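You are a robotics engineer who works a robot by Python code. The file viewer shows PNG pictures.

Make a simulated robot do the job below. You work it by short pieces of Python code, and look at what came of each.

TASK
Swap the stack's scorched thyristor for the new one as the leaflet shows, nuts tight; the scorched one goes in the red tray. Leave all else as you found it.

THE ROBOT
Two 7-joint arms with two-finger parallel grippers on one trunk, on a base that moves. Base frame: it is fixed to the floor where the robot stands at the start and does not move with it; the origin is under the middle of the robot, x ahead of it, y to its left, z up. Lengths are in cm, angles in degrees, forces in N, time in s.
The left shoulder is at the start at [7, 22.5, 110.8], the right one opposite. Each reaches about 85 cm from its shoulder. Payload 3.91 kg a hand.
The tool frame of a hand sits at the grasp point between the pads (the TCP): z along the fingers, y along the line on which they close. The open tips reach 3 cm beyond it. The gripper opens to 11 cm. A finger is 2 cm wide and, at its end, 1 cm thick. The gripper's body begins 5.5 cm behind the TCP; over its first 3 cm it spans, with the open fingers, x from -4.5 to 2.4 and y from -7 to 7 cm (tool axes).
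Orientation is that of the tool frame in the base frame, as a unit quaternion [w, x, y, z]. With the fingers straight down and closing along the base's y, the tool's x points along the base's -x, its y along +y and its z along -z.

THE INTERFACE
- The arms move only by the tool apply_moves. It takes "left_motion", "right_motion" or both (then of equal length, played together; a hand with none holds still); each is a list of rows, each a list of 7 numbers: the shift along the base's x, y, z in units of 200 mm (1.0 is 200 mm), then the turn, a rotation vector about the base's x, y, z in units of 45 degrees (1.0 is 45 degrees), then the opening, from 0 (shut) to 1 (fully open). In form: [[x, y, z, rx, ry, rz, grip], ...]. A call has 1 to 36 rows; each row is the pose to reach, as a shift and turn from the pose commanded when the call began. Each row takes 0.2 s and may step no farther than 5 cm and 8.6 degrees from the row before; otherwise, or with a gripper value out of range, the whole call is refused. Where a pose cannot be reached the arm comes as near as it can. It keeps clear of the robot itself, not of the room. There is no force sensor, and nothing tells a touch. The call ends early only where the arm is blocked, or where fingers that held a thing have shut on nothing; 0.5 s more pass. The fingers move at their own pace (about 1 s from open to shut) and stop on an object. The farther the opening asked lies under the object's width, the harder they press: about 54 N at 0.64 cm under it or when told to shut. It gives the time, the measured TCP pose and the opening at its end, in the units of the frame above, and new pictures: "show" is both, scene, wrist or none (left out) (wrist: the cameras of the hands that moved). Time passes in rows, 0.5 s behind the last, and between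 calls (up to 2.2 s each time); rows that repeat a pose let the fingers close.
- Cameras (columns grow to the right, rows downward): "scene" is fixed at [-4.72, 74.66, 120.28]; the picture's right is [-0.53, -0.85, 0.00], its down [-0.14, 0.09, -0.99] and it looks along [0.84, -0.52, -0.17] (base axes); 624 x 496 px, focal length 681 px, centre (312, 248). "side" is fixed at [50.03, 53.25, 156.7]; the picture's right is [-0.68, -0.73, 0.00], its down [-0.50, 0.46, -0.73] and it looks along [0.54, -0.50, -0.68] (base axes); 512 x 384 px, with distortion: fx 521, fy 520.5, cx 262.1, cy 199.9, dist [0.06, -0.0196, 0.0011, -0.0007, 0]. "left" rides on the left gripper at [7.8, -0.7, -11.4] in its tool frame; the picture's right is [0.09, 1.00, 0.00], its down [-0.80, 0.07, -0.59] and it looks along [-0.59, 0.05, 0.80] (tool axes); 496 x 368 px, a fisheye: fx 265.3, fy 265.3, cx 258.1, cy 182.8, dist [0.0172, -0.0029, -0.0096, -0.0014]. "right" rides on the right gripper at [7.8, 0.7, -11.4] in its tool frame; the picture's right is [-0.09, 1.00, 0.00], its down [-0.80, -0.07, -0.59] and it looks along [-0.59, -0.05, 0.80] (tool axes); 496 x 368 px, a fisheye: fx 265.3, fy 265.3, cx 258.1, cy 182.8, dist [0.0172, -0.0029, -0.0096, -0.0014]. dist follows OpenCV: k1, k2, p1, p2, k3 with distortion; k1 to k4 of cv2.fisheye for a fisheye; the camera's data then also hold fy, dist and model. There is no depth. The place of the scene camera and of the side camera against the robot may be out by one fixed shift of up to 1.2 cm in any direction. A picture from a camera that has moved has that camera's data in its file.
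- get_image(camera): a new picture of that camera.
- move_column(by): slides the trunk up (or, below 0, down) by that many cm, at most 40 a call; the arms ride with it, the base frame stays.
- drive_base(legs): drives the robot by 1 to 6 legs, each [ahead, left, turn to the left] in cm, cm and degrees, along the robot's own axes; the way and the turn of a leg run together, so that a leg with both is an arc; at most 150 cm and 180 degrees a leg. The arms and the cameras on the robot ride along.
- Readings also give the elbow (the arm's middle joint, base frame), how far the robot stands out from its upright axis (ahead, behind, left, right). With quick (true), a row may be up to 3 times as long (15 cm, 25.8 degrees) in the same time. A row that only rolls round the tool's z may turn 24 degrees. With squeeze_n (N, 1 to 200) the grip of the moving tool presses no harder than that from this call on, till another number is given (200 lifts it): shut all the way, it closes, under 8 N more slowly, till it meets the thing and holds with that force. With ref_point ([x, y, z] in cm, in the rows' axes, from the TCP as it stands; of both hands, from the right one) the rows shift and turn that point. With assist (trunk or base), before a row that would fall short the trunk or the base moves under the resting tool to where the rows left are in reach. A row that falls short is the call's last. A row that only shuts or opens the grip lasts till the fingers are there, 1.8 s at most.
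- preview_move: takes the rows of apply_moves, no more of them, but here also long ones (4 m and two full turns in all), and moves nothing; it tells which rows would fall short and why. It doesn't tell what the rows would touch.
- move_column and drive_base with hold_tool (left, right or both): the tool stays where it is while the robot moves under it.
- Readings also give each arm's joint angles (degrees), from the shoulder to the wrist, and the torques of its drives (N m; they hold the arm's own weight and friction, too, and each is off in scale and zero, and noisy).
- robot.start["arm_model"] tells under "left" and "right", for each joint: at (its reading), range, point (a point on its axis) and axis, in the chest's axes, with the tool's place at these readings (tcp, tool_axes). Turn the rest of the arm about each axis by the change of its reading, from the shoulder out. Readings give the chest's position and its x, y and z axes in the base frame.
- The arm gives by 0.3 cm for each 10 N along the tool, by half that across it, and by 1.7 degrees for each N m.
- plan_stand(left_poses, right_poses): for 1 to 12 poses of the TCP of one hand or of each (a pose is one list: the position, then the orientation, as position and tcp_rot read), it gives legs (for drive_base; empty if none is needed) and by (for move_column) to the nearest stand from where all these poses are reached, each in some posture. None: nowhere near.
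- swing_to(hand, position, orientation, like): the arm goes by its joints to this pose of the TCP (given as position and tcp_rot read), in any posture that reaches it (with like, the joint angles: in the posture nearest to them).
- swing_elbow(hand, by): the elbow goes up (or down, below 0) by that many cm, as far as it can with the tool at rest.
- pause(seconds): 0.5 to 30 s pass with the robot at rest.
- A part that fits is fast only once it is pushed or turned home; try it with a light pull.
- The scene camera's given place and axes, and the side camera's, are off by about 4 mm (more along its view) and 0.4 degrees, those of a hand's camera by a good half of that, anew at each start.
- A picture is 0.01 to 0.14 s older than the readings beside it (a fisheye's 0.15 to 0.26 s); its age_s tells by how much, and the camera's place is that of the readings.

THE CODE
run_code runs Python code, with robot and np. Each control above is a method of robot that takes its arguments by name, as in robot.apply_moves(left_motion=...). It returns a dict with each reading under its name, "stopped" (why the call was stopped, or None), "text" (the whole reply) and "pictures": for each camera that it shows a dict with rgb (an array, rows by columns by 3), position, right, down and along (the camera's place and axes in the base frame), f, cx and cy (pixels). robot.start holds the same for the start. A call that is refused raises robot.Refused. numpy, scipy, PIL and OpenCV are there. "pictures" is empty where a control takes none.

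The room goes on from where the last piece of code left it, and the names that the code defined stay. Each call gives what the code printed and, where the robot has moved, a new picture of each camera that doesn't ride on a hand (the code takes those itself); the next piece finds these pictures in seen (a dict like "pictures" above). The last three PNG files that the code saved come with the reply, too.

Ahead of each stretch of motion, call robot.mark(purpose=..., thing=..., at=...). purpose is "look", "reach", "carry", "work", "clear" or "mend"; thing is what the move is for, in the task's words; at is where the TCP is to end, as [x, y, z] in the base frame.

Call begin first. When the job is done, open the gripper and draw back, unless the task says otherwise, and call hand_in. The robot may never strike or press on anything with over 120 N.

Request:
begin()

```text
The code runs in /workdir/runs/start0.
time: 0.0
left_position: [48.56, 16.35, 112.71]
left_tcp_rot: [0.0, 0.0, 1.0, -0.001]
left_grip_width: 10.99
left_joint angles: [152.4, 18.5, -132.7, 86.5, -83.8, 57.6, 137.9]
left_joint torques: [9.75, -0.34, 2.21, -7.19, -0.03, 0.0, -0.1]
left_elbow: [21.51, 30.42, 136.06]
right_position: [45.23, -23.86, 106.96]
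right_tcp_rot: [0.0, 0.0, 1.0, 0.001]
right_grip_width: 10.99
right_joint angles: [-22.1, 146.3, 39.7, 104.1, -76.5, 49.0, 141.5]
right_joint torques: [11.62, 2.51, 8.28, -7.61, 0.03, 0.05, 0.01]
right_elbow: [18.31, -38.14, 134.0]
trunk travel left (down, up): [-60.3, 33.7]
robot x, y, heading: [-0.11, -0.1, 0.1]
stands out: [53.8, 26.5, 38.4, 46.1]
chest position: [0.45, 0.01, 110.75]
chest axes: [[1.0, 0.0, -0.0037], [0.0, 1.0, 0.0004], [0.0037, -0.0004, 1.0]]
at 0 s; pictures: scene, side
```

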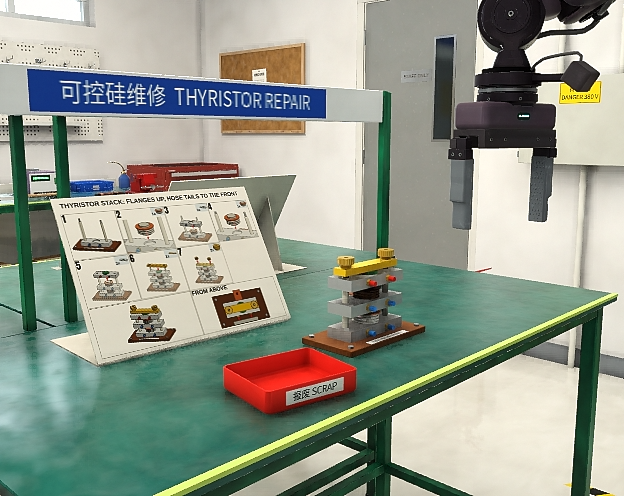

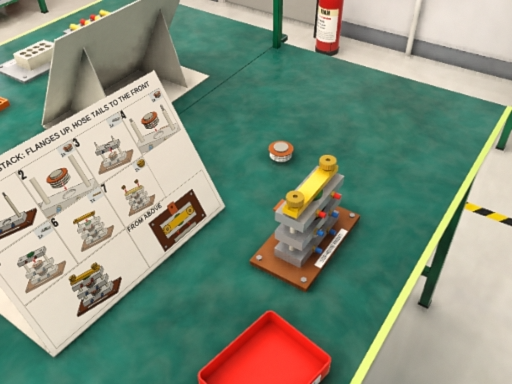

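```python
from PIL import Image
import cv2, json
print(robot.start.keys())
for k,v in robot.start.items():
    if k not in('pictures','text'): print(k,v)
P={}
for c in ['scene','side','left','right']:
    r=robot.get_image(camera=c)
    p=r['pictures'][c]; P[c]=p
    print(c,{k:v for k,v in p.items() if k!='rgb'})
def crop(p,box,s,name):
    im=Image.fromarray(p['rgb'] if isinstance(p,dict) else p).crop(box)
    im=im.resize((int(im.width*s),int(im.height*s)),Image.LANCZOS); im.save(name)
crop(P['scene'],(40,170,310,380),5,'a.png')
crop(P['scene'],(290,230,440,370),7,'b.png')
Image.fromarray(np.hstack([P['left']['rgb'],P['right']['rgb']])).resize((1984,736),Image.LANCZOS).save('c.png')
```

```text
dict_keys(['stopped', 'text', 'time', 'left_position', 'left_tcp_rot', 'left_grip_width', 'left_joint angles', 'left_joint torques', 'left_elbow', 'right_position', 'right_tcp_rot', 'right_grip_width', 'right_joint angles', 'right_joint torques', 'right_elbow', 'trunk travel left (down, up)', 'robot x, y, heading', 'stands out', 'chest position', 'chest axes', 'pictures', 'arm_model'])
stopped None
time 0.0
left_position [48.56, 16.35, 112.71]
left_tcp_rot [0.0, 0.0, 1.0, -0.001]
left_grip_width 10.99
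left_joint angles [152.4, 18.5, -132.7, 86.5, -83.8, 57.6, 137.9]
left_joint torques [9.75, -0.34, 2.21, -7.19, -0.03, 0.0, -0.1]
left_elbow [21.51, 30.42, 136.06]
right_position [45.23, -23.86, 106.96]
right_tcp_rot [0.0, 0.0, 1.0, 0.001]
right_grip_width 10.99
right_joint angles [-22.1, 146.3, 39.7, 104.1, -76.5, 49.0, 141.5]
right_joint torques [11.62, 2.51, 8.28, -7.61, 0.03, 0.05, 0.01]
right_elbow [18.31, -38.14, 134.0]
trunk travel left (down, up) [-60.3, 33.7]
robot x, y, heading [-0.11, -0.1, 0.1]
stands out [53.8, 26.5, 38.4, 46.1]
chest position [0.45, 0.01, 110.75]
chest axes [[1.0, 0.0, -0.0037], [0.0, 1.0, 0.0004], [0.0037, -0.0004, 1.0]]
arm_model {'left': {'at': [152.38, 18.49, -132.68, 86.49, -83.76, 57.58, 137.92], 'range': [[-66.0, 170.0], [-23.0, 147.0], [-147.0, 147.0], [2.0, 144.0], [-84.0, 84.0], [-115.0, 115.0], [-172.0, 172.0]], 'point': [[6.59, 15.55, 0.04], [6.59, 22.55, 0.03], [10.52, 25.41, 7.61], [21.1, 30.68, 25.08], [42.82, 12.12, 25.26], [47.55, 16.36, 21.27], [47.58, 16.35, 15.77]], 'axis': [[0.0, -1.0, 0.0004], [-0.8877, 0.0002, 0.4604], [-0.4366, -0.3174, -0.8418], [0.5537, 0.6427, -0.5295], [-0.3924, -0.3595, -0.8466], [-0.6699, 0.7424, -0.0048], [-0.0066, 0.0004, 1.0]], 'slides': [False, False, False, False, False, False, False], 'tcp': [47.67, 16.35, 2.27], 'tool_axes': [[-1.0, 0.0002, -0.0066], [0.0002, 1.0, -0.0004], [0.0066, -0.0004, -1.0]]}, 'right': {'at': [-22.15, 146.3, 39.65, 104.13, -76.45, 49.03, 141.46], 'range': [[-66.0, 170.0], [-23.0, 147.0], [-147.0, 147.0], [2.0, 144.0], [-84.0, 84.0], [-115.0, 115.0], [-172.0, 172.0]], 'point': [[6.59, -15.45, 0.05], [6.59, -22.45, 0.05], [9.38, -27.44, 7.0], [17.6, -38.02, 23.3], [39.85, -20.31, 20.57], [44.31, -23.84, 15.68], [44.35, -23.84, 10.18]], 'axis': [[0.0, -1.0, 0.0004],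 [-0.9276, 0.0002, 0.3735], [0.3107, -0.5545, 0.772], [-0.4324, 0.6408, 0.6343], [0.5079, -0.4082, 0.7586], [0.623, 0.7822, 0.0038], [0.0066, -0.0004, -1.0]], 'slides': [False, False, False, False, False, False, False], 'tcp': [44.44, -23.85, -3.32], 'tool_axes': [[-1.0, 0.0, -0.0066], [0.0, 1.0, -0.0004], [0.0066, -0.0004, -1.0]]}}
scene {'position': array([ -4.72,  74.66, 120.28]), 'right': array([-0.5285, -0.8489,  0.    ]), 'down': array([-0.1408,  0.0877, -0.9861]), 'along': array([ 0.8372, -0.5212, -0.1659]), 'f': 681.4, 'cx': 312.0, 'cy': 248.0, 'age_s': 0.083}
side {'position': array([ 50.03,  53.25, 156.7 ]), 'right': array([-0.6818, -0.7316,  0.    ]), 'down': array([-0.4977,  0.4638, -0.733 ]), 'along': array([ 0.5362, -0.4997, -0.6803]), 'f': 521.0, 'cx': 262.1, 'cy': 199.9, 'fy': 520.5, 'dist': array([ 0.06  , -0.0196,  0.0011, -0.0007,  0.    ]), 'model': 'radial', 'age_s': 0.088}
left {'position': array([ 40.81,  15.45, 124.12]), 'right': array([-8.780e-02,  9.961e-01,  7.000e-04]), 'down': array([0.8014, 0.0701, 0.594 ]), 'along': array([ 0.5917,  0.0527, -0.8045]), 'f': 265.3, 'cx': 258.1, 'cy': 182.8, 'fy': 265.3, 'dist': array([ 0.0172, -0.0029, -0.0096, -0.0014]), 'model': 'fisheye', 'age_s': 0.207}
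right {'position': array([ 37.4 , -23.28, 118.59]), 'right': array([8.780e-02, 9.961e-01, 5.000e-04]), 'down': array([ 0.8015, -0.0709,  0.5939]), 'along': array([ 0.5916, -0.0518, -0.8046]), 'f': 265.3, 'cx': 258.1, 'cy': 182.8, 'fy': 265.3, 'dist': array([ 0.0172, -0.0029, -0.0096, -0.0014]), 'model': 'fisheye', 'age_s': 0.198}
at 0 s; pictures: a.png, b.png, c.png
```

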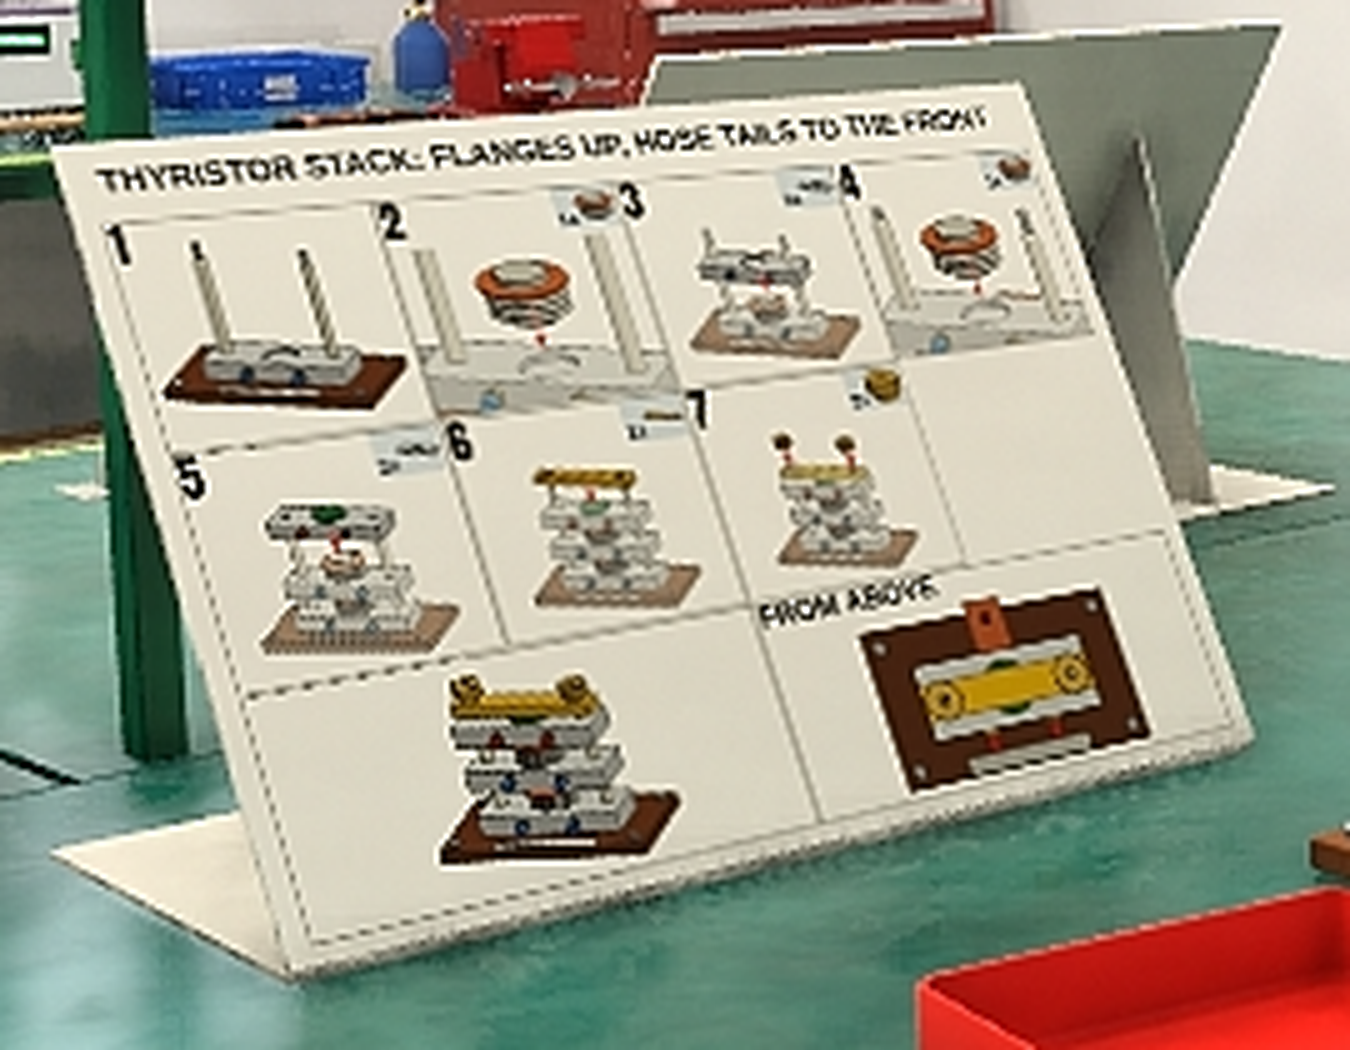

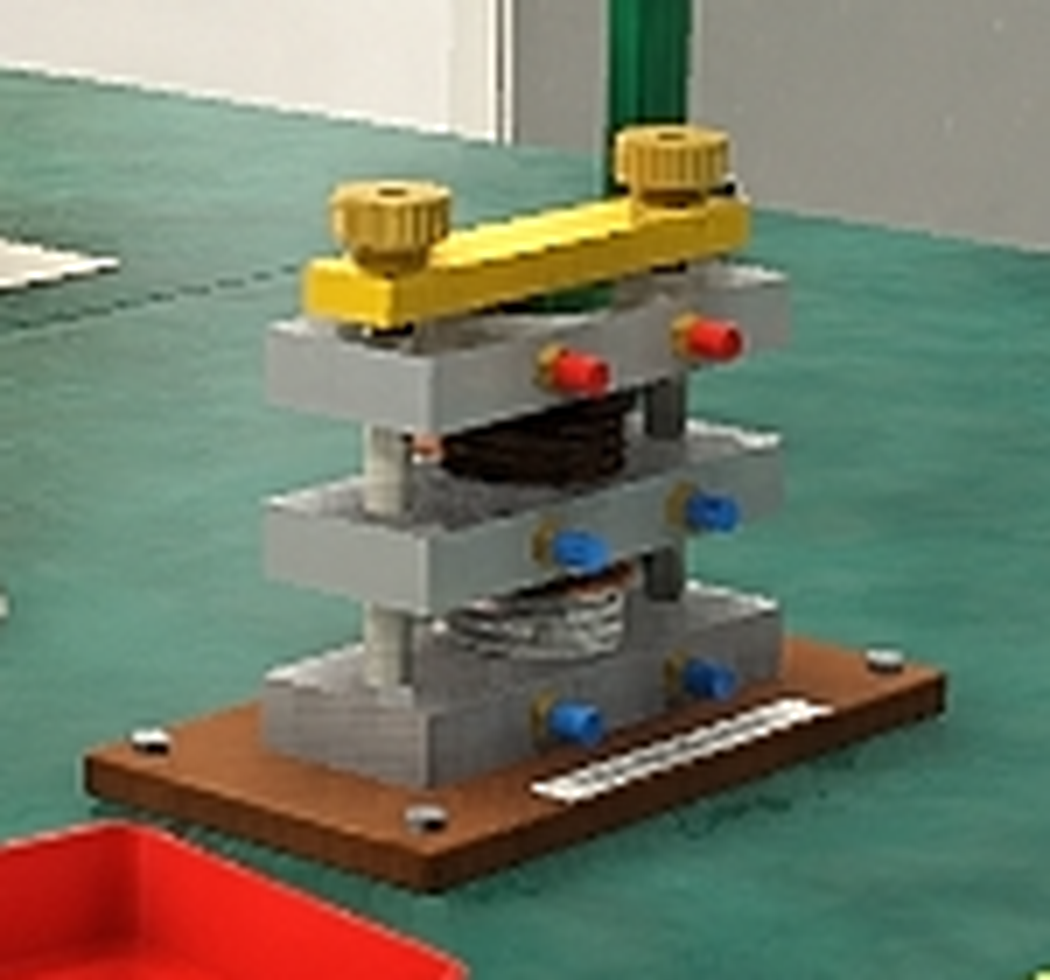

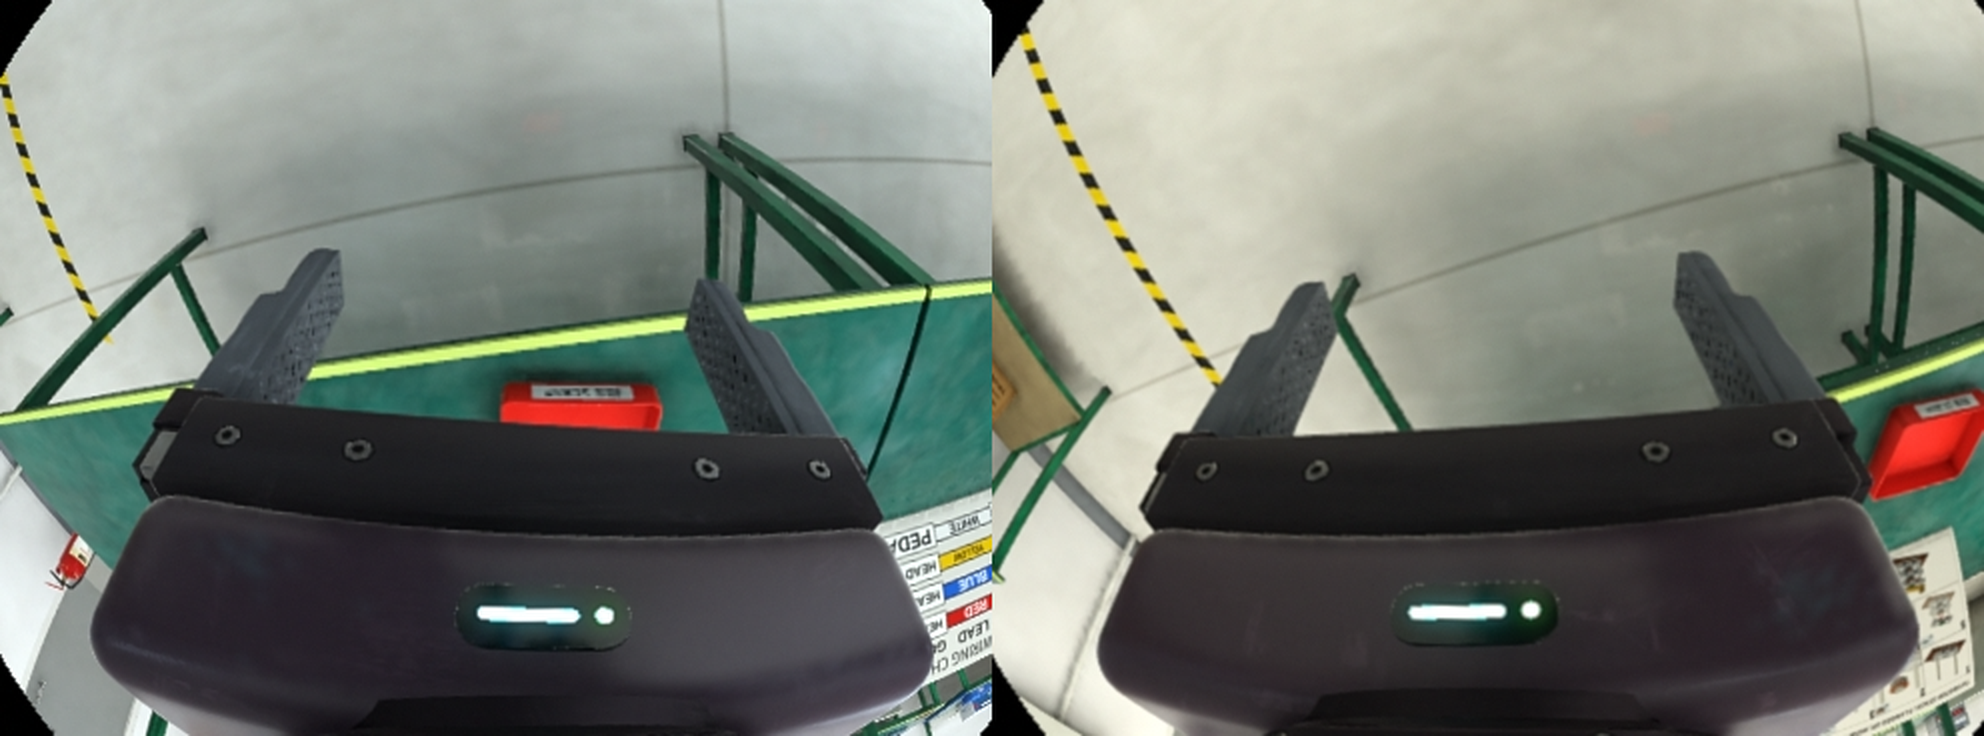

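```python
def avgimg(c,n=8):
    a=[];
    for i in range(n):
        p=robot.get_image(camera=c)['pictures'][c]; a.append(p['rgb'].astype(float))
    p=dict(p); print(np.std(a,0).mean()); p['rgb']=np.clip(np.mean(a,0),0,255).astype(np.uint8); return p
S0=avgimg('scene'); D0=avgimg('side')
crop(D0,(240,130,380,300),7,'a.png')
crop(D0,(0,60,240,370),4,'b.png')
crop(D0,(0,0,512,384),2.5,'c.png')
```

```text
0.7034717501233491
0.6889774490150511
at 0 s; pictures: a.png, b.png, c.png
```

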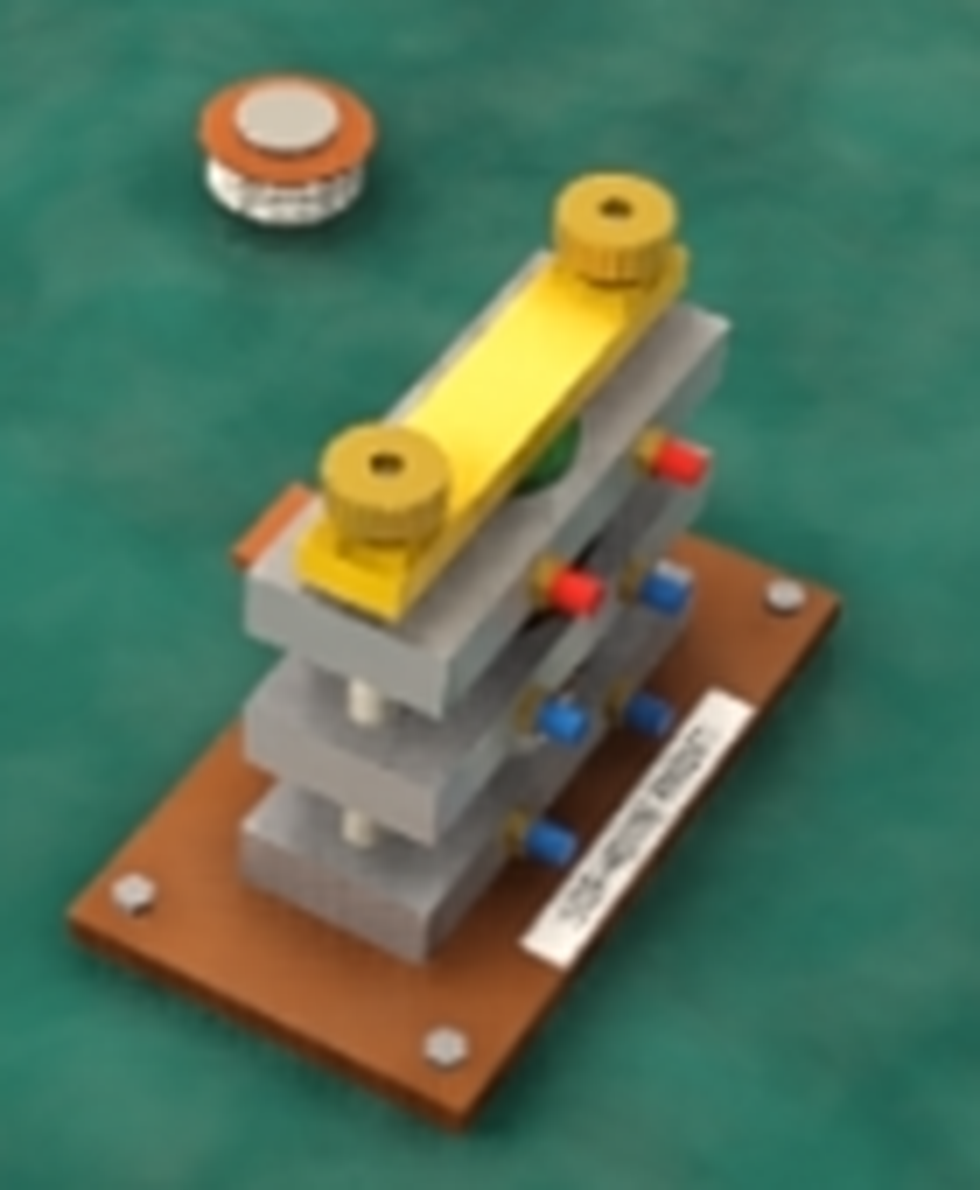

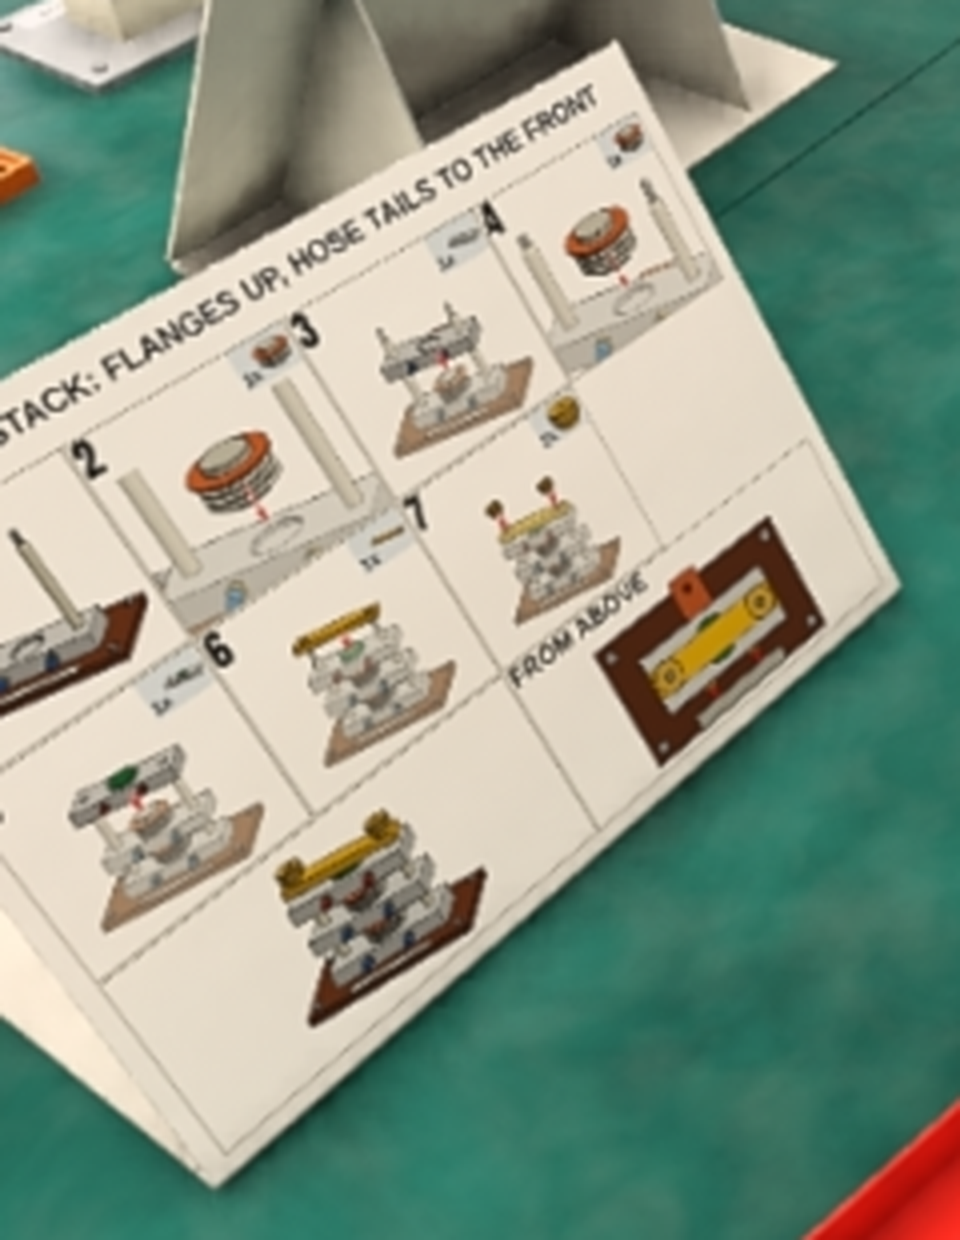

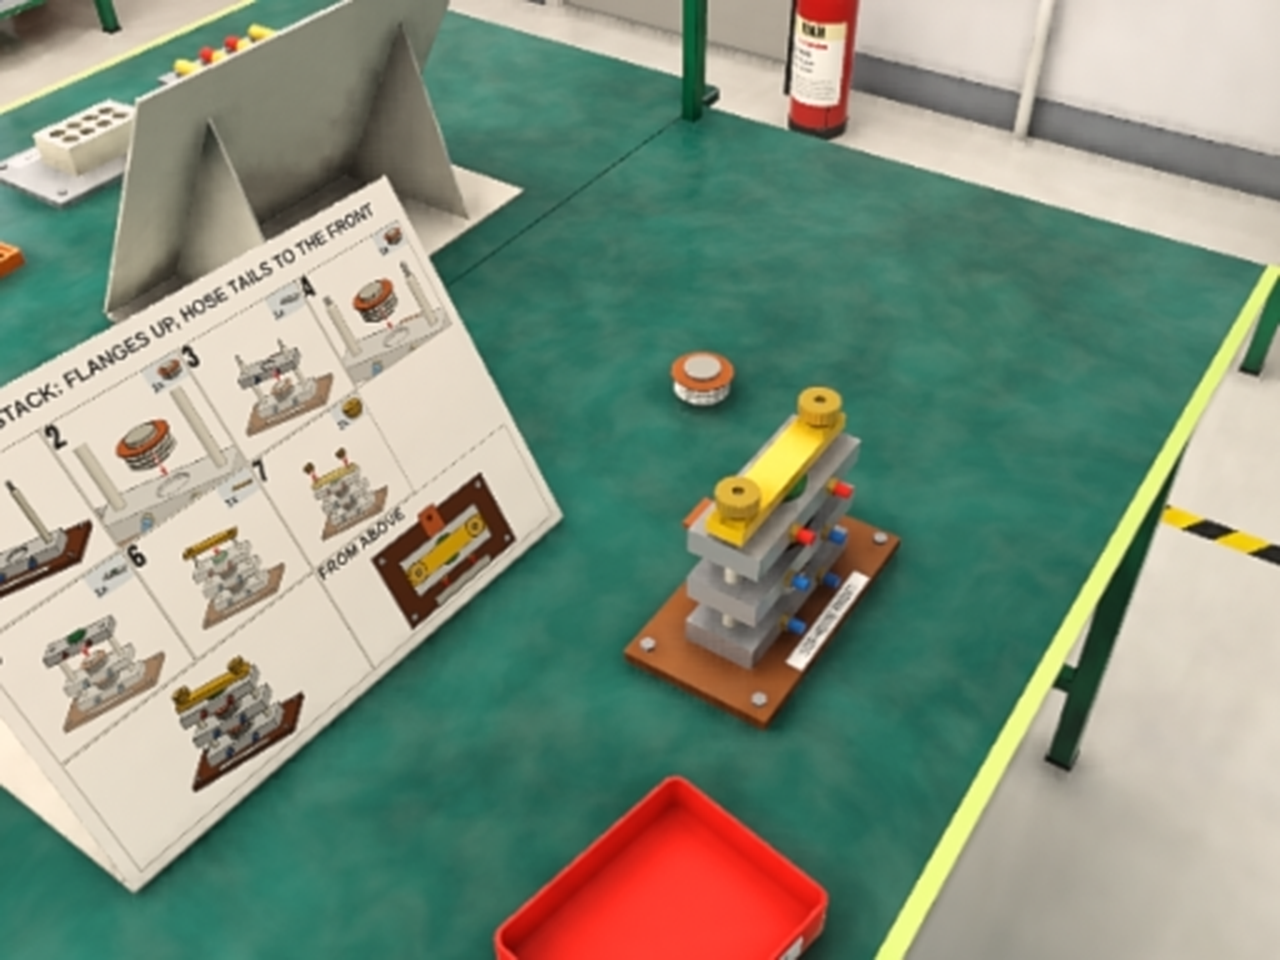

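```python
from scipy.spatial.transform import Rotation as Rot
from scipy.optimize import least_squares
np.set_printoptions(precision=3,suppress=True,linewidth=160)
def camR(p): return np.array([p['right'],p['down'],p['along']],float)
def camK(p): return np.array([[p['f'],0,p['cx']],[0,p.get('fy',p['f']),p['cy']],[0,0,1.]])
def proj(p,X):
    X=np.atleast_2d(np.array(X,float)); c=(X-p['position'])@camR(p).T
    x=c[:,0]/c[:,2]; y=c[:,1]/c[:,2]; m=p.get('model')
    if m=='fisheye':
        r=np.hypot(c[:,0],c[:,1])+1e-12; th=np.arctan2(r,c[:,2]); k=p['dist']
        td=th*(1+k[0]*th**2+k[1]*th**4+k[2]*th**6+k[3]*th**8); x=td*c[:,0]/r; y=td*c[:,1]/r
    elif m=='radial':
        k1,k2,p1,p2,k3=p['dist']; r2=x*x+y*y; d=1+k1*r2+k2*r2**2+k3*r2**3
        x,y=x*d+2*p1*x*y+p2*(r2+2*x*x), y*d+p1*(r2+2*y*y)+2*p2*x*y
    return np.stack([p['f']*x+p['cx'],p.get('fy',p['f'])*y+p['cy']],1)
def ray(p,uv):
    m=p.get('model'); K=camK(p); pt=np.array(uv,float).reshape(1,1,2)
    if m=='fisheye': n=cv2.fisheye.undistortPoints(pt,K,np.array(p['dist'],float))[0,0]
    elif m=='radial': n=cv2.undistortPoints(pt,K,np.array(p['dist'],float))[0,0]
    else: n=np.array([(uv[0]-K[0,2])/K[0,0],(uv[1]-K[1,2])/K[1,1]])
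    d=np.array([n[0],n[1],1.])@camR(p); return np.array(p['position'],float),d/np.linalg.norm(d)
def tri(obs):
    A=np.zeros((3,3));b=np.zeros(3);rs=[ray(p,uv) for p,uv in obs]
    for o,d in rs:
        M=np.eye(3)-np.outer(d,d);A+=M;b+=M@o
    X=np.linalg.solve(A,b)
    return X,[round(float(np.linalg.norm(np.cross(X-o,d))),2) for o,d in rs]
def onz(p,uv,z):
    o,d=ray(p,uv); return o+d*(z-o[2])/d[2]
# crop coords -> pixel coords (continuous coordinates, pixel centre at +0.5)
sc=lambda x,y:(290+x/7,230+y/7); sd=lambda x,y:(240+x/7,130+y/7)
pts={'nutL':((391,191),(386,463)),'nutR':((672,136),(616,207)),
'boltFL':((426,815),(446,1045)),'boltBL':((151,738),(133,889)),'boltFR':((885,657),(784,594)),
'baseFL':((428,857),(460,1112)),'baseBL':((85,757),(68,914)),'baseFR':((947,675),(840,598)),
'topFL':((432,357),(445,657)),'topBL':((267,329),(246,577)),'topFR':((790,277),(730,322)),
'barFL':((391,281),(403,590)),'barBL':((304,266),(299,549)),
'redL':((598,375),(594,597)),'redR':((730,341),(700,467))}
for k,(a,b) in pts.items(): print(k,*tri([(S0,sc(*a)),(D0,sd(*b))]))
```

```text
nutL [92.777  6.469 98.737] [0.38, 0.38]
nutR [95.508 -4.648 98.78 ] [0.39, 0.39]
boltFL [87.334  9.03  84.23 ] [0.39, 0.39]
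boltBL [96.468 11.281 84.19 ] [0.41, 0.41]
boltFR [91.855 -9.478 84.393] [0.39, 0.39]
baseFL [85.917  9.968 83.713] [0.39, 0.39]
baseBL [97.306 12.795 83.697] [0.4, 0.4]
baseFR [ 90.971 -10.954  83.879] [0.39, 0.39]
topFL [89.75   7.32  95.093] [0.36, 0.36]
topBL [94.954  8.81  95.018] [0.35, 0.35]
topFR [93.188 -6.948 95.057] [0.4, 0.4]
barFL [90.781  7.832 96.9  ] [0.38, 0.38]
barBL [93.411  8.663 96.921] [0.39, 0.39]
redL [89.29   2.497 94.169] [0.37, 0.37]
redR [90.584 -2.845 94.234] [0.42, 0.42]
at 0 s; pictures: none, as the robot has not moved
```

```python
zt=82.6
for n,uv in {'edge1':(1273/2.5,268/2.5),'edge2':(889/2.5,958/2.5),'leafFL':(137/2.5,890/2.5),'leafFR':(563/2.5,517/2.5),'post':(692/2.5,118/2.5)}.items(): print(n,onz(D0,uv,zt))
for n,uv in {'edge1':(612,296),'edge2':(165,494),'leafFL':(99,365),'leafFR':(290,318),'trayFL':(270,414),'trayFR':(355,392),'trayBL':(226,391),'postL':(30,329),'postR':(383,255)}.items(): print(n,onz(S0,uv,zt))
print('new top',onz(D0,sd(288,116),zt+2.6))
print('leafTR',tri([(S0,(40+1021/5,170+85/5)),(D0,(385/2.5,177/2.5))]))
print('trayBR',tri([(S0,(308,348)),(D0,(676/2.5,777/2.5))]))
print('trayFR',tri([(S0,(356,369)),(D0,(826/2.5,897/2.5))]))
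def ortho(p,z,x0,x1,y0,y1,s):
    xs=np.arange(x1,x0,-1/s); ys=np.arange(y1,y0,-1/s)
    X,Y=np.meshgrid(xs,ys,indexing='ij'); uv=proj(p,np.stack([X.ravel(),Y.ravel(),np.full(X.size,z)],1))-0.5
    im=cv2.remap(p['rgb'],uv[:,0].reshape(X.shape).astype(np.float32),uv[:,1].reshape(X.shape).astype(np.float32),cv2.INTER_CUBIC)
    return im
def grid(im,x0,x1,y0,y1,s,st=10):
    im=im.copy()
    for x in np.arange(np.ceil(x0/st)*st,x1,st):
        r=int(round((x1-x)*s)); cv2.line(im,(0,r),(im.shape[1],r),(255,255,255),1); cv2.putText(im,'%g'%x,(2,r-2),0,0.45,(255,255,0),1)
    for y in np.arange(np.ceil(y0/st)*st,y1,st):
        c=int(round((y1-y)*s)); cv2.line(im,(c,0),(c,im.shape[0]),(255,255,255),1); cv2.putText(im,'%g'%y,(c+2,12),0,0.45,(255,255,0),1)
    return im
a=(50,150,-70,70,8)
Image.fromarray(grid(ortho(D0,zt,*a),*a)).save('a.png'); Image.fromarray(grid(ortho(S0,zt,*a),*a)).save('b.png')
crop(S0,(0,0,624,496),2,'c.png')
```

```text
edge1 [ 90.958 -70.984  82.6  ]
edge2 [69.135 16.189 82.6  ]
leafFL [104.274  46.978  82.6  ]
leafFR [112.088   5.809  82.6  ]
post [155.338 -51.007  82.6  ]
edge1 [ 90.471 -67.625  82.6  ]
edge2 [60.285 52.539 82.6  ]
leafFL [105.237  47.595  82.6  ]
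leafFR [113.706   6.297  82.6  ]
trayFL [72.794 33.141 82.6  ]
trayFR [73.208 18.664 82.6  ]
trayBL [83.643 34.675 82.6  ]
postL [133.583  53.439  82.6  ]
postR [162.389 -55.646  82.6  ]
new top [116.455 -14.554  85.2  ]
leafTR (array([126.408,   9.537, 109.051]), [0.47, 0.47])
trayBR (array([85.637, 18.729, 86.048]), [0.39, 0.39])
trayFR (array([73.371, 18.011, 86.07 ]), [0.34, 0.34])
at 0 s; pictures: a.png, b.png, c.png
```

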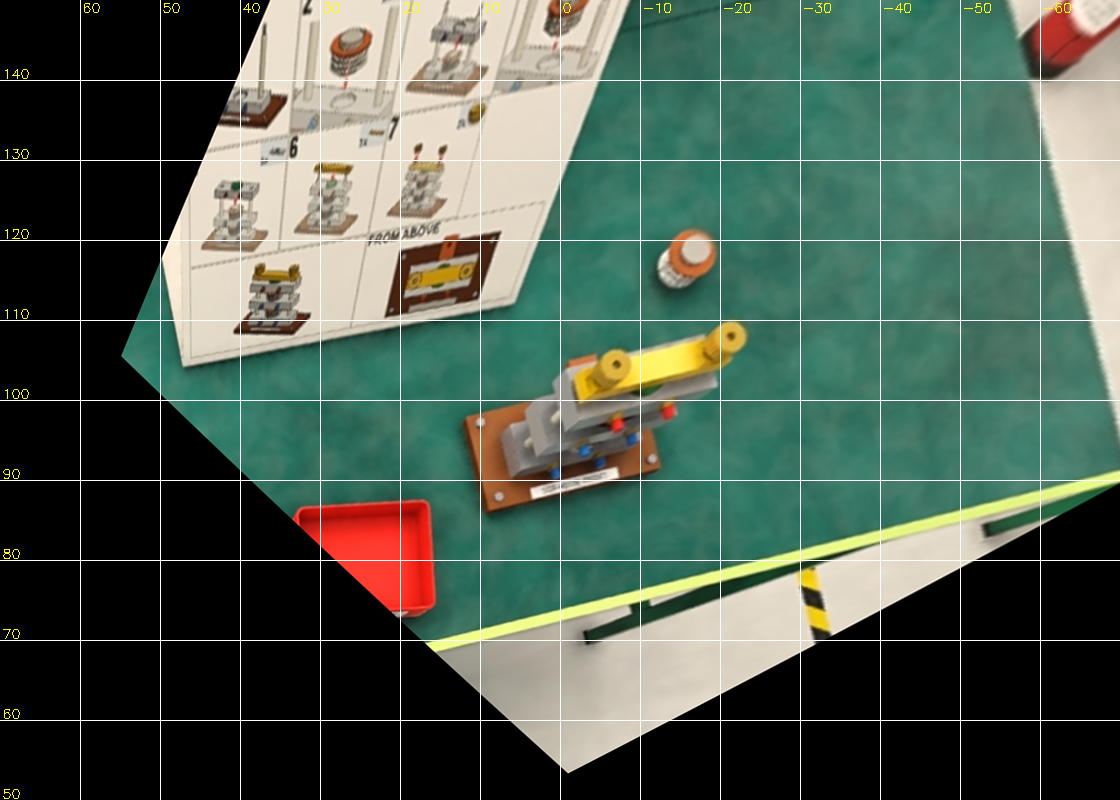

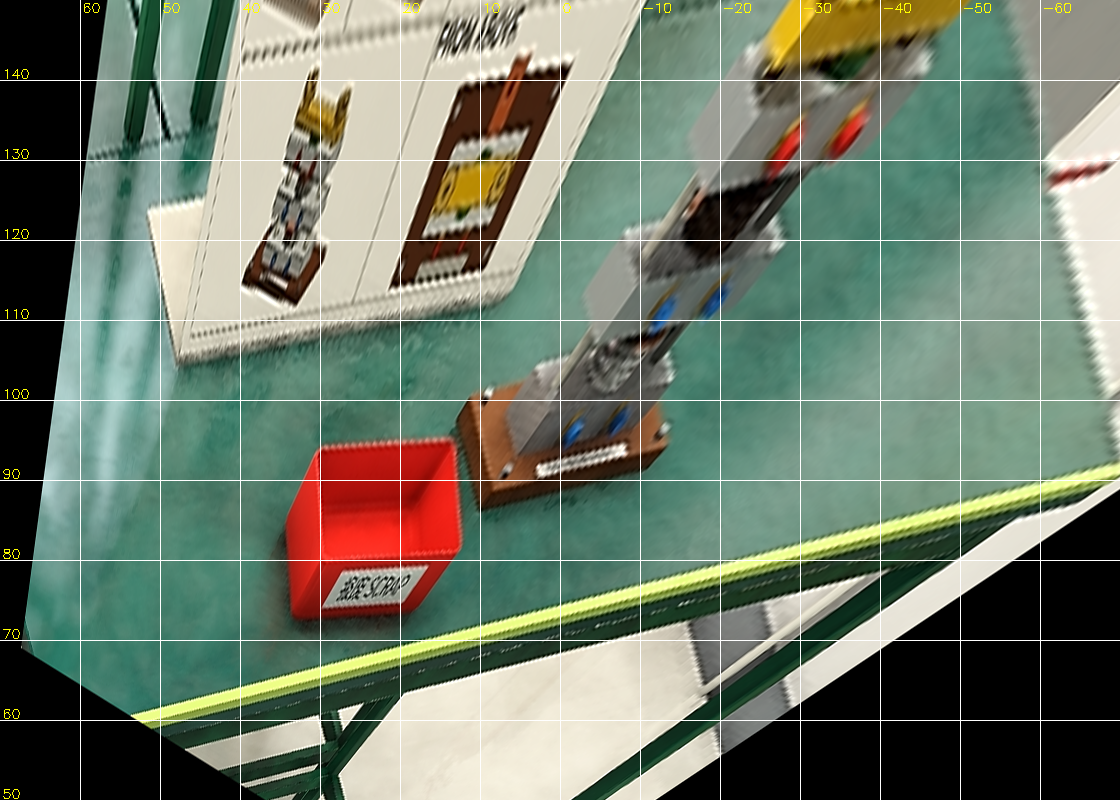

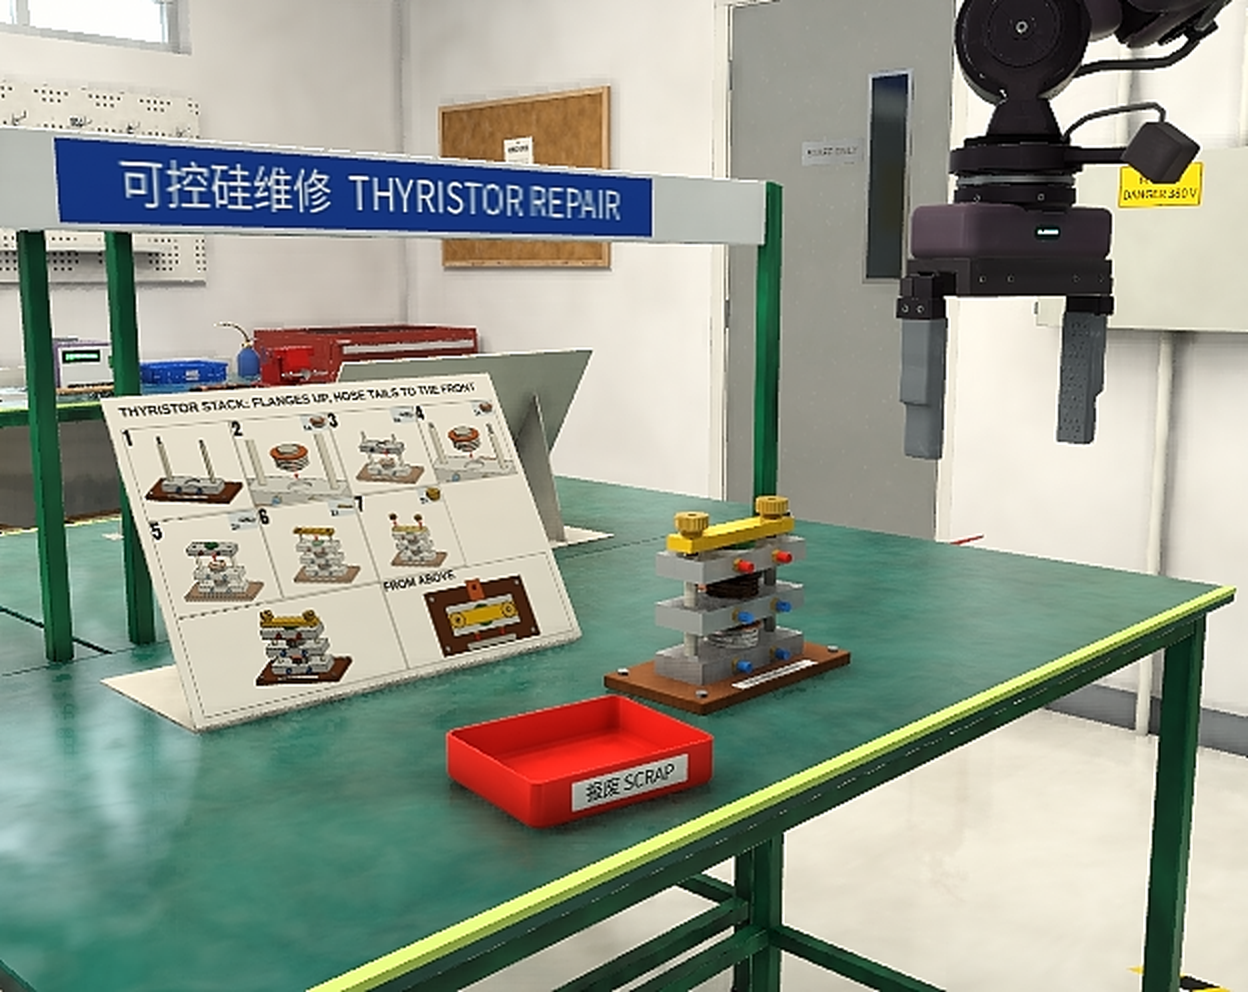

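```python
AM=robot.start['arm_model']
def fk(h,q):
    m=AM[h]; R=np.eye(3); t=np.zeros(3); pts=[]
    for i in range(7):
        a=np.array(m['axis'][i]);a=a/np.linalg.norm(a); p=np.array(m['point'][i]); pts.append(R@p+t)
        Ri=Rot.from_rotvec(a*np.radians(q[i]-m['at'][i])).as_matrix()
        t=t+R@(p-Ri@p); R=R@Ri
    return R@np.array(m['tcp'])+t, R@np.array(m['tool_axes']).T, np.array(pts)
R0=np.diag([-1.,1,-1])
def Rz(d): return Rot.from_euler('z',d,degrees=True).as_matrix()
def Rdown(yaw): return Rz(yaw)@R0
def ik(h,p,R,q0=None):
    m=AM[h]; rg=np.array(m['range']); q0=np.array(m['at'] if q0 is None else q0,float); mid=rg.mean(1); hw=(rg[:,1]-rg[:,0])/2
    def f(q):
        P_,R_,_=fk(h,q); return np.r_[P_-p,30*Rot.from_matrix(R_@R.T).as_rotvec(),0.05*((q-mid)/hw)**5,0.0003*(q-q0)[:6]]
    s=least_squares(f,np.clip(q0,rg[:,0]+.5,rg[:,1]-.5),bounds=(rg[:,0],rg[:,1])); return s.x,np.linalg.norm(s.fun[:6])
for D,V,dz in [(47,13,0),(46,13,0),(46,13,6)]:
    print('stand',D,V,dz)
    for n,h,u,v,z,yaw in [('nutR','right',0,-5.75,100.5,90),('nutL','right',0,5.75,100.5,90),('nutLhi','right',0,5.75,106,90),('sink','right',0,0,94,90),('new','right',17.9,-20.3,86,90),('park1','right',-10,-17,85.8,90),('park2','right',0,-30,85.8,90),('old','left',0,0,94,-90),('old','left',0,0,105,-90),('tray','left',-8.5,28.5,86.5,-60)]:
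        q,e=ik(h,np.array([D+u-0.45,v-V,z-110.75-dz]),Rdown(yaw)); print(n,q.round(0),round(e,2),fk(h,q)[2][3].round(0))
```

```text
stand 47 13 0
nutR [-39. 147.  51. 104. -74.  38.  62.] 0.0 [ 24. -38.  19.]
nutL [-59. 147.  79. 105. -84.  27.  72.] 4.25 [ 29. -37.  14.]
nutLhi [-50. 147.  77. 104. -84.  34.  71.] 5.22 [ 27. -37.  17.]
sink [-64. 147.  74. 102. -84.  21.  67.] 0.15 [ 30. -37.  11.]
new [-66. 147.  42.  65. -62.  31.  33.] 3.94 [ 31. -38.   9.]
park1 [-30. 125.  20. 128. -60.  15.  57.] 0.0 [ 17. -47.  14.]
park2 [-39. 127.  17.  96. -59.  25.  31.] 0.0 [ 20. -46.  13.]
old [ 124.  -17. -118.   69.  -65.   44.   88.] 0.0 [30. 12. 15.]
old [ 141.  -20. -125.   65.  -60.   65.   88.] 0.0 [25. 11. 21.]
tray [ 123.   39. -123.  125.  -67.   14.  111.] 0.0 [27. 40. 12.]
stand 46 13 0
nutR [-38. 146.  51. 107. -74.  38.  63.] 0.0 [ 23. -38.  20.]
nutL [-58. 147.  80. 106. -84.  27.  74.] 3.9 [ 29. -37.  14.]
nutLhi [-49. 147.  77. 105. -84.  35.  72.] 4.85 [ 27. -37.  17.]
sink [-61. 147.  71. 105. -81.  23.  70.] 0.0 [ 30. -37.  12.]
new [-66. 147.  42.  65. -63.  31.  33.] 3.21 [ 31. -38.   9.]
park1 [-28. 124.  18. 130. -61.  14.  57.] 0.0 [ 16. -47.  14.]
park2 [-37. 126.  15.  98. -59.  24.  31.] 0.0 [ 19. -46.  14.]
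old [ 124.  -16. -117.   72.  -65.   43.   89.] 0.0 [30. 13. 15.]
old [ 141.  -19. -122.   67.  -61.   63.   88.] 0.0 [25. 11. 21.]
tray [ 123.   40. -123.  127.  -67.   14.  112.] 0.0 [27. 41. 12.]
stand 46 13 6
nutR [-45. 144.  51. 109. -70.  30.  66.] 0.0 [ 25. -39.  17.]
nutL [-66. 147.  80. 107. -82.  20.  75.] 3.35 [ 31. -37.  11.]
nutLhi [-59. 147.  80. 107. -84.  27.  74.] 3.83 [ 29. -37.  13.]
sink [-66. 147.  66. 106. -75.  17.  71.] 0.15 [ 31. -37.  10.]
new [-66. 147.  33.  71. -48.  30.  41.] 4.6 [ 31. -38.   9.]
park1 [-41. 124.  19. 127. -54.   5.  57.] 0.0 [ 19. -47.  12.]
park2 [-47. 127.  15.  96. -51.  20.  34.] 0.0 [ 21. -46.  11.]
old [ 115.  -16. -116.   71.  -66.   33.   89.] 0.0 [33. 13. 11.]
old [ 132.  -17. -118.   70.  -64.   51.   89.] 0.0 [28. 12. 18.]
tray [ 111.   40. -123.  124.  -66.    4.  110.] 0.0 [29. 41.  8.]
at 0 s; pictures: none, as the robot has not moved
```

```python
C=np.array([94.1,0.9,0]); TH=13.8
def B(u,v,z): return C+Rz(TH)@np.array([u,v,0])+[0,0,z]
def quat(R): x=Rot.from_matrix(R).as_quat(); return [float(x[3]),float(x[0]),float(x[1]),float(x[2])]
def pose(p,R): return [float(x) for x in p]+quat(R)
rp=[pose(B(0,-5.75,100.5),Rdown(TH+90)),pose(B(0,0,106),Rdown(TH+90)),pose(B(17.9,-20.3,86),Rdown(TH+90)),pose(B(-8,-20,86),Rdown(TH+90))]
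lp=[pose(B(0,5.75,100.5),Rdown(TH-90)),pose(B(0,0,106),Rdown(TH-90)),pose(B(-8.5,28.5,87),Rdown(TH-90))]
print(robot.plan_stand(left_poses=lp,right_poses=rp))
for D,V,dz in [(44,0,0),(44,-5,0),(44,0,-6),(44,-5,-6),(44,-10,-4),(46,-5,-8)]:
    print('stand',D,V,dz)
    for n,h,u,v,z,yaw in [('nutR','right',0,-5.75,100.5,90),('nutLhi','right',0,5.75,105,90),('sink','right',0,0,94,90),('sinkhi','right',0,0,105,90),('new','right',17.9,-20.3,86,90),('nutRhi','left',0,-5.75,105,-90),('nutL','left',0,5.75,100.5,-90),('old','left',0,0,94,-90),('old','left',0,0,105,-90),('tray','left',-8.5,28.5,86.5,-60),('front','left',-13,5,86,-90)]:
        q,e=ik(h,np.array([D+u-0.45,v-V,z-110.75-dz]),Rdown(yaw)); print('  ',h,n,q.round(0),round(e,2),fk(h,q)[2][3].round(0))
```

```text
{'stopped': None, 'text': 'legs: [[52.5, 0.0, 0.0], [0.0, 0.0, 15.0]]\nby: 0.0', 'legs': [[52.5, 0.0, 0.0], [0.0, 0.0, 15.0]], 'by': 0.0, 'pictures': {}}
stand 44 0 0
   right nutR [-58. 147.  82. 110. -84.  28.  78.] 4.18 [ 29. -37.  14.]
   right nutLhi [-56. 147.  87. 113. -75.  30.  88.] 12.42 [ 28. -37.  15.]
   right sink [-66. 147.  81. 114. -75.  19.  84.] 7.8 [ 31. -37.  11.]
   right sinkhi [-56. 147.  87. 111. -83.  31.  82.] 8.49 [ 28. -37.  15.]
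   right new [-66. 147.  54.  81. -64.  22.  48.] 5.23 [ 31. -37.  10.]
   left nutRhi [ 142.   -3. -117.   86.  -64.   54.   88.] 0.0 [25. 19. 23.]
   left nutL [ 140.   17. -120.  104.  -65.   42.   83.] 0.0 [26. 30. 22.]
   left old [ 129.    9. -118.  100.  -62.   35.   91.] 0.0 [30. 25. 18.]
   left old [ 144.    7. -119.   95.  -65.   52.   85.] 0.0 [25. 24. 24.]
   left tray [ 133.   68. -133.  131.  -78.    9.   88.] 0.0 [17. 50.  7.]
   left front [ 122.   20. -115.  131.  -61.   14.  108.] 0.0 [32. 31. 15.]
stand 44 -5 0
   right nutR [-63. 147.  88. 112. -83.  25.  82.] 7.5 [ 30. -37.  12.]
   right nutLhi [-56. 147.  87. 115. -70.  29.  92.] 15.94 [ 28. -37.  15.]
   right sink [-66. 147.  81. 116. -70.  18.  87.] 11.41 [ 31. -37.  11.]
   right sinkhi [-56. 147.  87. 113. -76.  30.  87.] 11.9 [ 28. -37.  15.]
   right new [-66. 147.  57.  86. -63.  20.  54.] 7.31 [ 31. -37.  10.]
   left nutRhi [ 144.    6. -118.   94.  -65.   52.   86.] 0.0 [25. 24. 24.]
   left nutL [ 142.   25. -124.  108.  -68.   41.   78.] 0.0 [25. 34. 21.]
   left old [ 130.   17. -120.  106.  -63.   33.   86.] 0.0 [29. 30. 18.]
   left old [ 145.   15. -121.  100.  -67.   50.   81.] 0.0 [24. 28. 24.]
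   left tray [ 138.   77. -138.  127.  -84.    7.   76.] 0.0 [13. 52.  5.]
   left front [ 122.   31. -117.  136.  -64.   12.  102.] 0.0 [30. 36. 13.]
stand 44 0 -6
   right nutR [-48. 147.  80. 108. -84.  36.  76.] 5.1 [ 26. -37.  17.]
   right nutLhi [-48. 147.  86. 111. -75.  38.  88.] 13.18 [ 26. -37.  18.]
   right sink [-64. 147.  88. 112. -82.  24.  83.] 7.98 [ 30. -37.  12.]
   right sinkhi [-48. 147.  87. 108. -84.  38.  80.] 9.45 [ 26. -37.  18.]
   right new [-66. 147.  63.  77. -76.  22.  43.] 4.58 [ 31. -37.  10.]
   left nutRhi [ 150.   -6. -121.   80.  -65.   66.   83.] 0.0 [22. 18. 25.]
   left nutL [ 148.   15. -122.  100.  -68.   52.   79.] 0.0 [23. 29. 24.]
   left old [ 137.    8. -118.   98.  -63.   44.   89.] 0.0 [27. 25. 21.]
   left old [ 152.    3. -122.   88.  -67.   62.   79.] 0.0 [22. 23. 26.]
   left tray [ 148.   65. -138.  132.  -81.   21.   88.] 0.0 [15. 49. 11.]
   left front [ 131.   22. -111.  132.  -62.   26.  109.] 0.0 [28. 32. 18.]
stand 44 -5 -6
   right nutR [-54. 147.  87. 110. -84.  33.  81.] 8.19 [ 28. -37.  15.]
   right nutLhi [-48. 147.  86. 113. -69.  37.  93.] 16.55 [ 26. -37.  18.]
   right sink [-64. 147.  88. 114. -76.  23.  87.] 11.5 [ 30. -37.  12.]
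   right sinkhi [-48. 147.  86. 111. -76.  38.  87.] 12.68 [ 26. -37.  18.]
   right new [-66. 147.  66.  82. -74.  20.  50.] 6.63 [ 31. -37.  10.]
   left nutRhi [ 151.    2. -122.   87.  -67.   63.   80.] 0.0 [22. 22. 26.]
   left nutL [ 150.   22. -125.  104.  -70.   51.   73.] 0.0 [22. 32. 24.]
   left old [ 139.   16. -120.  104.  -65.   42.   84.] 0.0 [27. 29. 21.]
   left old [ 153.   11. -124.   94.  -69.   60.   75.] 0.0 [21. 26. 26.]
   left tray [ 155.   69. -147.  127.  -84.   19.   78.] 1.06 [13. 50. 10.]
   left front [ 133.   33. -114.  137.  -65.   25.  103.] 0.0 [26. 37. 17.]
stand 44 -10 -4
   right nutR [-57. 147.  87. 113. -77.  30.  86.] 11.33 [ 29. -37.  14.]
   right nutLhi [-51. 147.  86. 115. -64.  33.  97.] 19.86 [ 27. -37.  17.]
   right sink [-66. 147.  87. 116. -70.  20.  90.] 15.03 [ 31. -37.  11.]
   right sinkhi [-50. 147.  86. 113. -70.  35.  92.] 15.79 [ 27. -37.  17.]
   right new [-66. 147.  65.  88. -67.  19.  57.] 9.15 [ 31. -37.  10.]
   left nutRhi [ 150.   11. -123.   96.  -68.   57.   78.] 0.0 [22. 27. 25.]
   left nutL [ 150.   29. -129.  108.  -72.   46.   68.] 0.0 [21. 36. 23.]
   left old [ 138.   24. -123.  109.  -66.   37.   80.] 0.0 [26. 33. 20.]
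   left old [ 153.   19. -126.  101.  -71.   55.   72.] 0.0 [21. 31. 25.]
   left tray [ 148.   73. -147.  119.  -84.   13.   69.] 3.42 [13. 51.  7.]
   left front [ 132.   43. -119.  141.  -68.   20.   94.] 0.0 [24. 42. 15.]
stand 46 -5 -8
   right nutR [-52. 147.  86. 106. -84.  34.  78.] 9.15 [ 27. -37.  16.]
   right nutLhi [-47. 147.  86. 110. -69.  37.  91.] 17.4 [ 26. -37.  18.]
   right sink [-62. 147.  87. 111. -77.  25.  84.] 12.14 [ 30. -37.  12.]
   right sinkhi [-47. 147.  86. 107. -77.  38.  84.] 13.64 [ 26. -37.  18.]
   right new [-66. 147.  68.  80. -75.  20.  47.] 7.81 [ 31. -37.  10.]
   left nutRhi [ 153.   -2. -127.   80.  -67.   68.   74.] 0.0 [21. 20. 26.]
   left nutL [ 151.   18. -129.   97.  -71.   55.   68.] 0.0 [22. 30. 25.]
   left old [ 140.   14. -122.   98.  -66.   46.   80.] 0.0 [26. 28. 22.]
   left old [ 155.    6. -129.   87.  -70.   65.   69.] 0.0 [21. 24. 27.]
   left tray [ 157.   66. -147.  123.  -84.   23.   76.] 0.34 [13. 49. 12.]
   left front [ 136.   33. -115.  133.  -65.   29.   99.] 0.0 [25. 37. 18.]
at 0 s; pictures: scene, side
```

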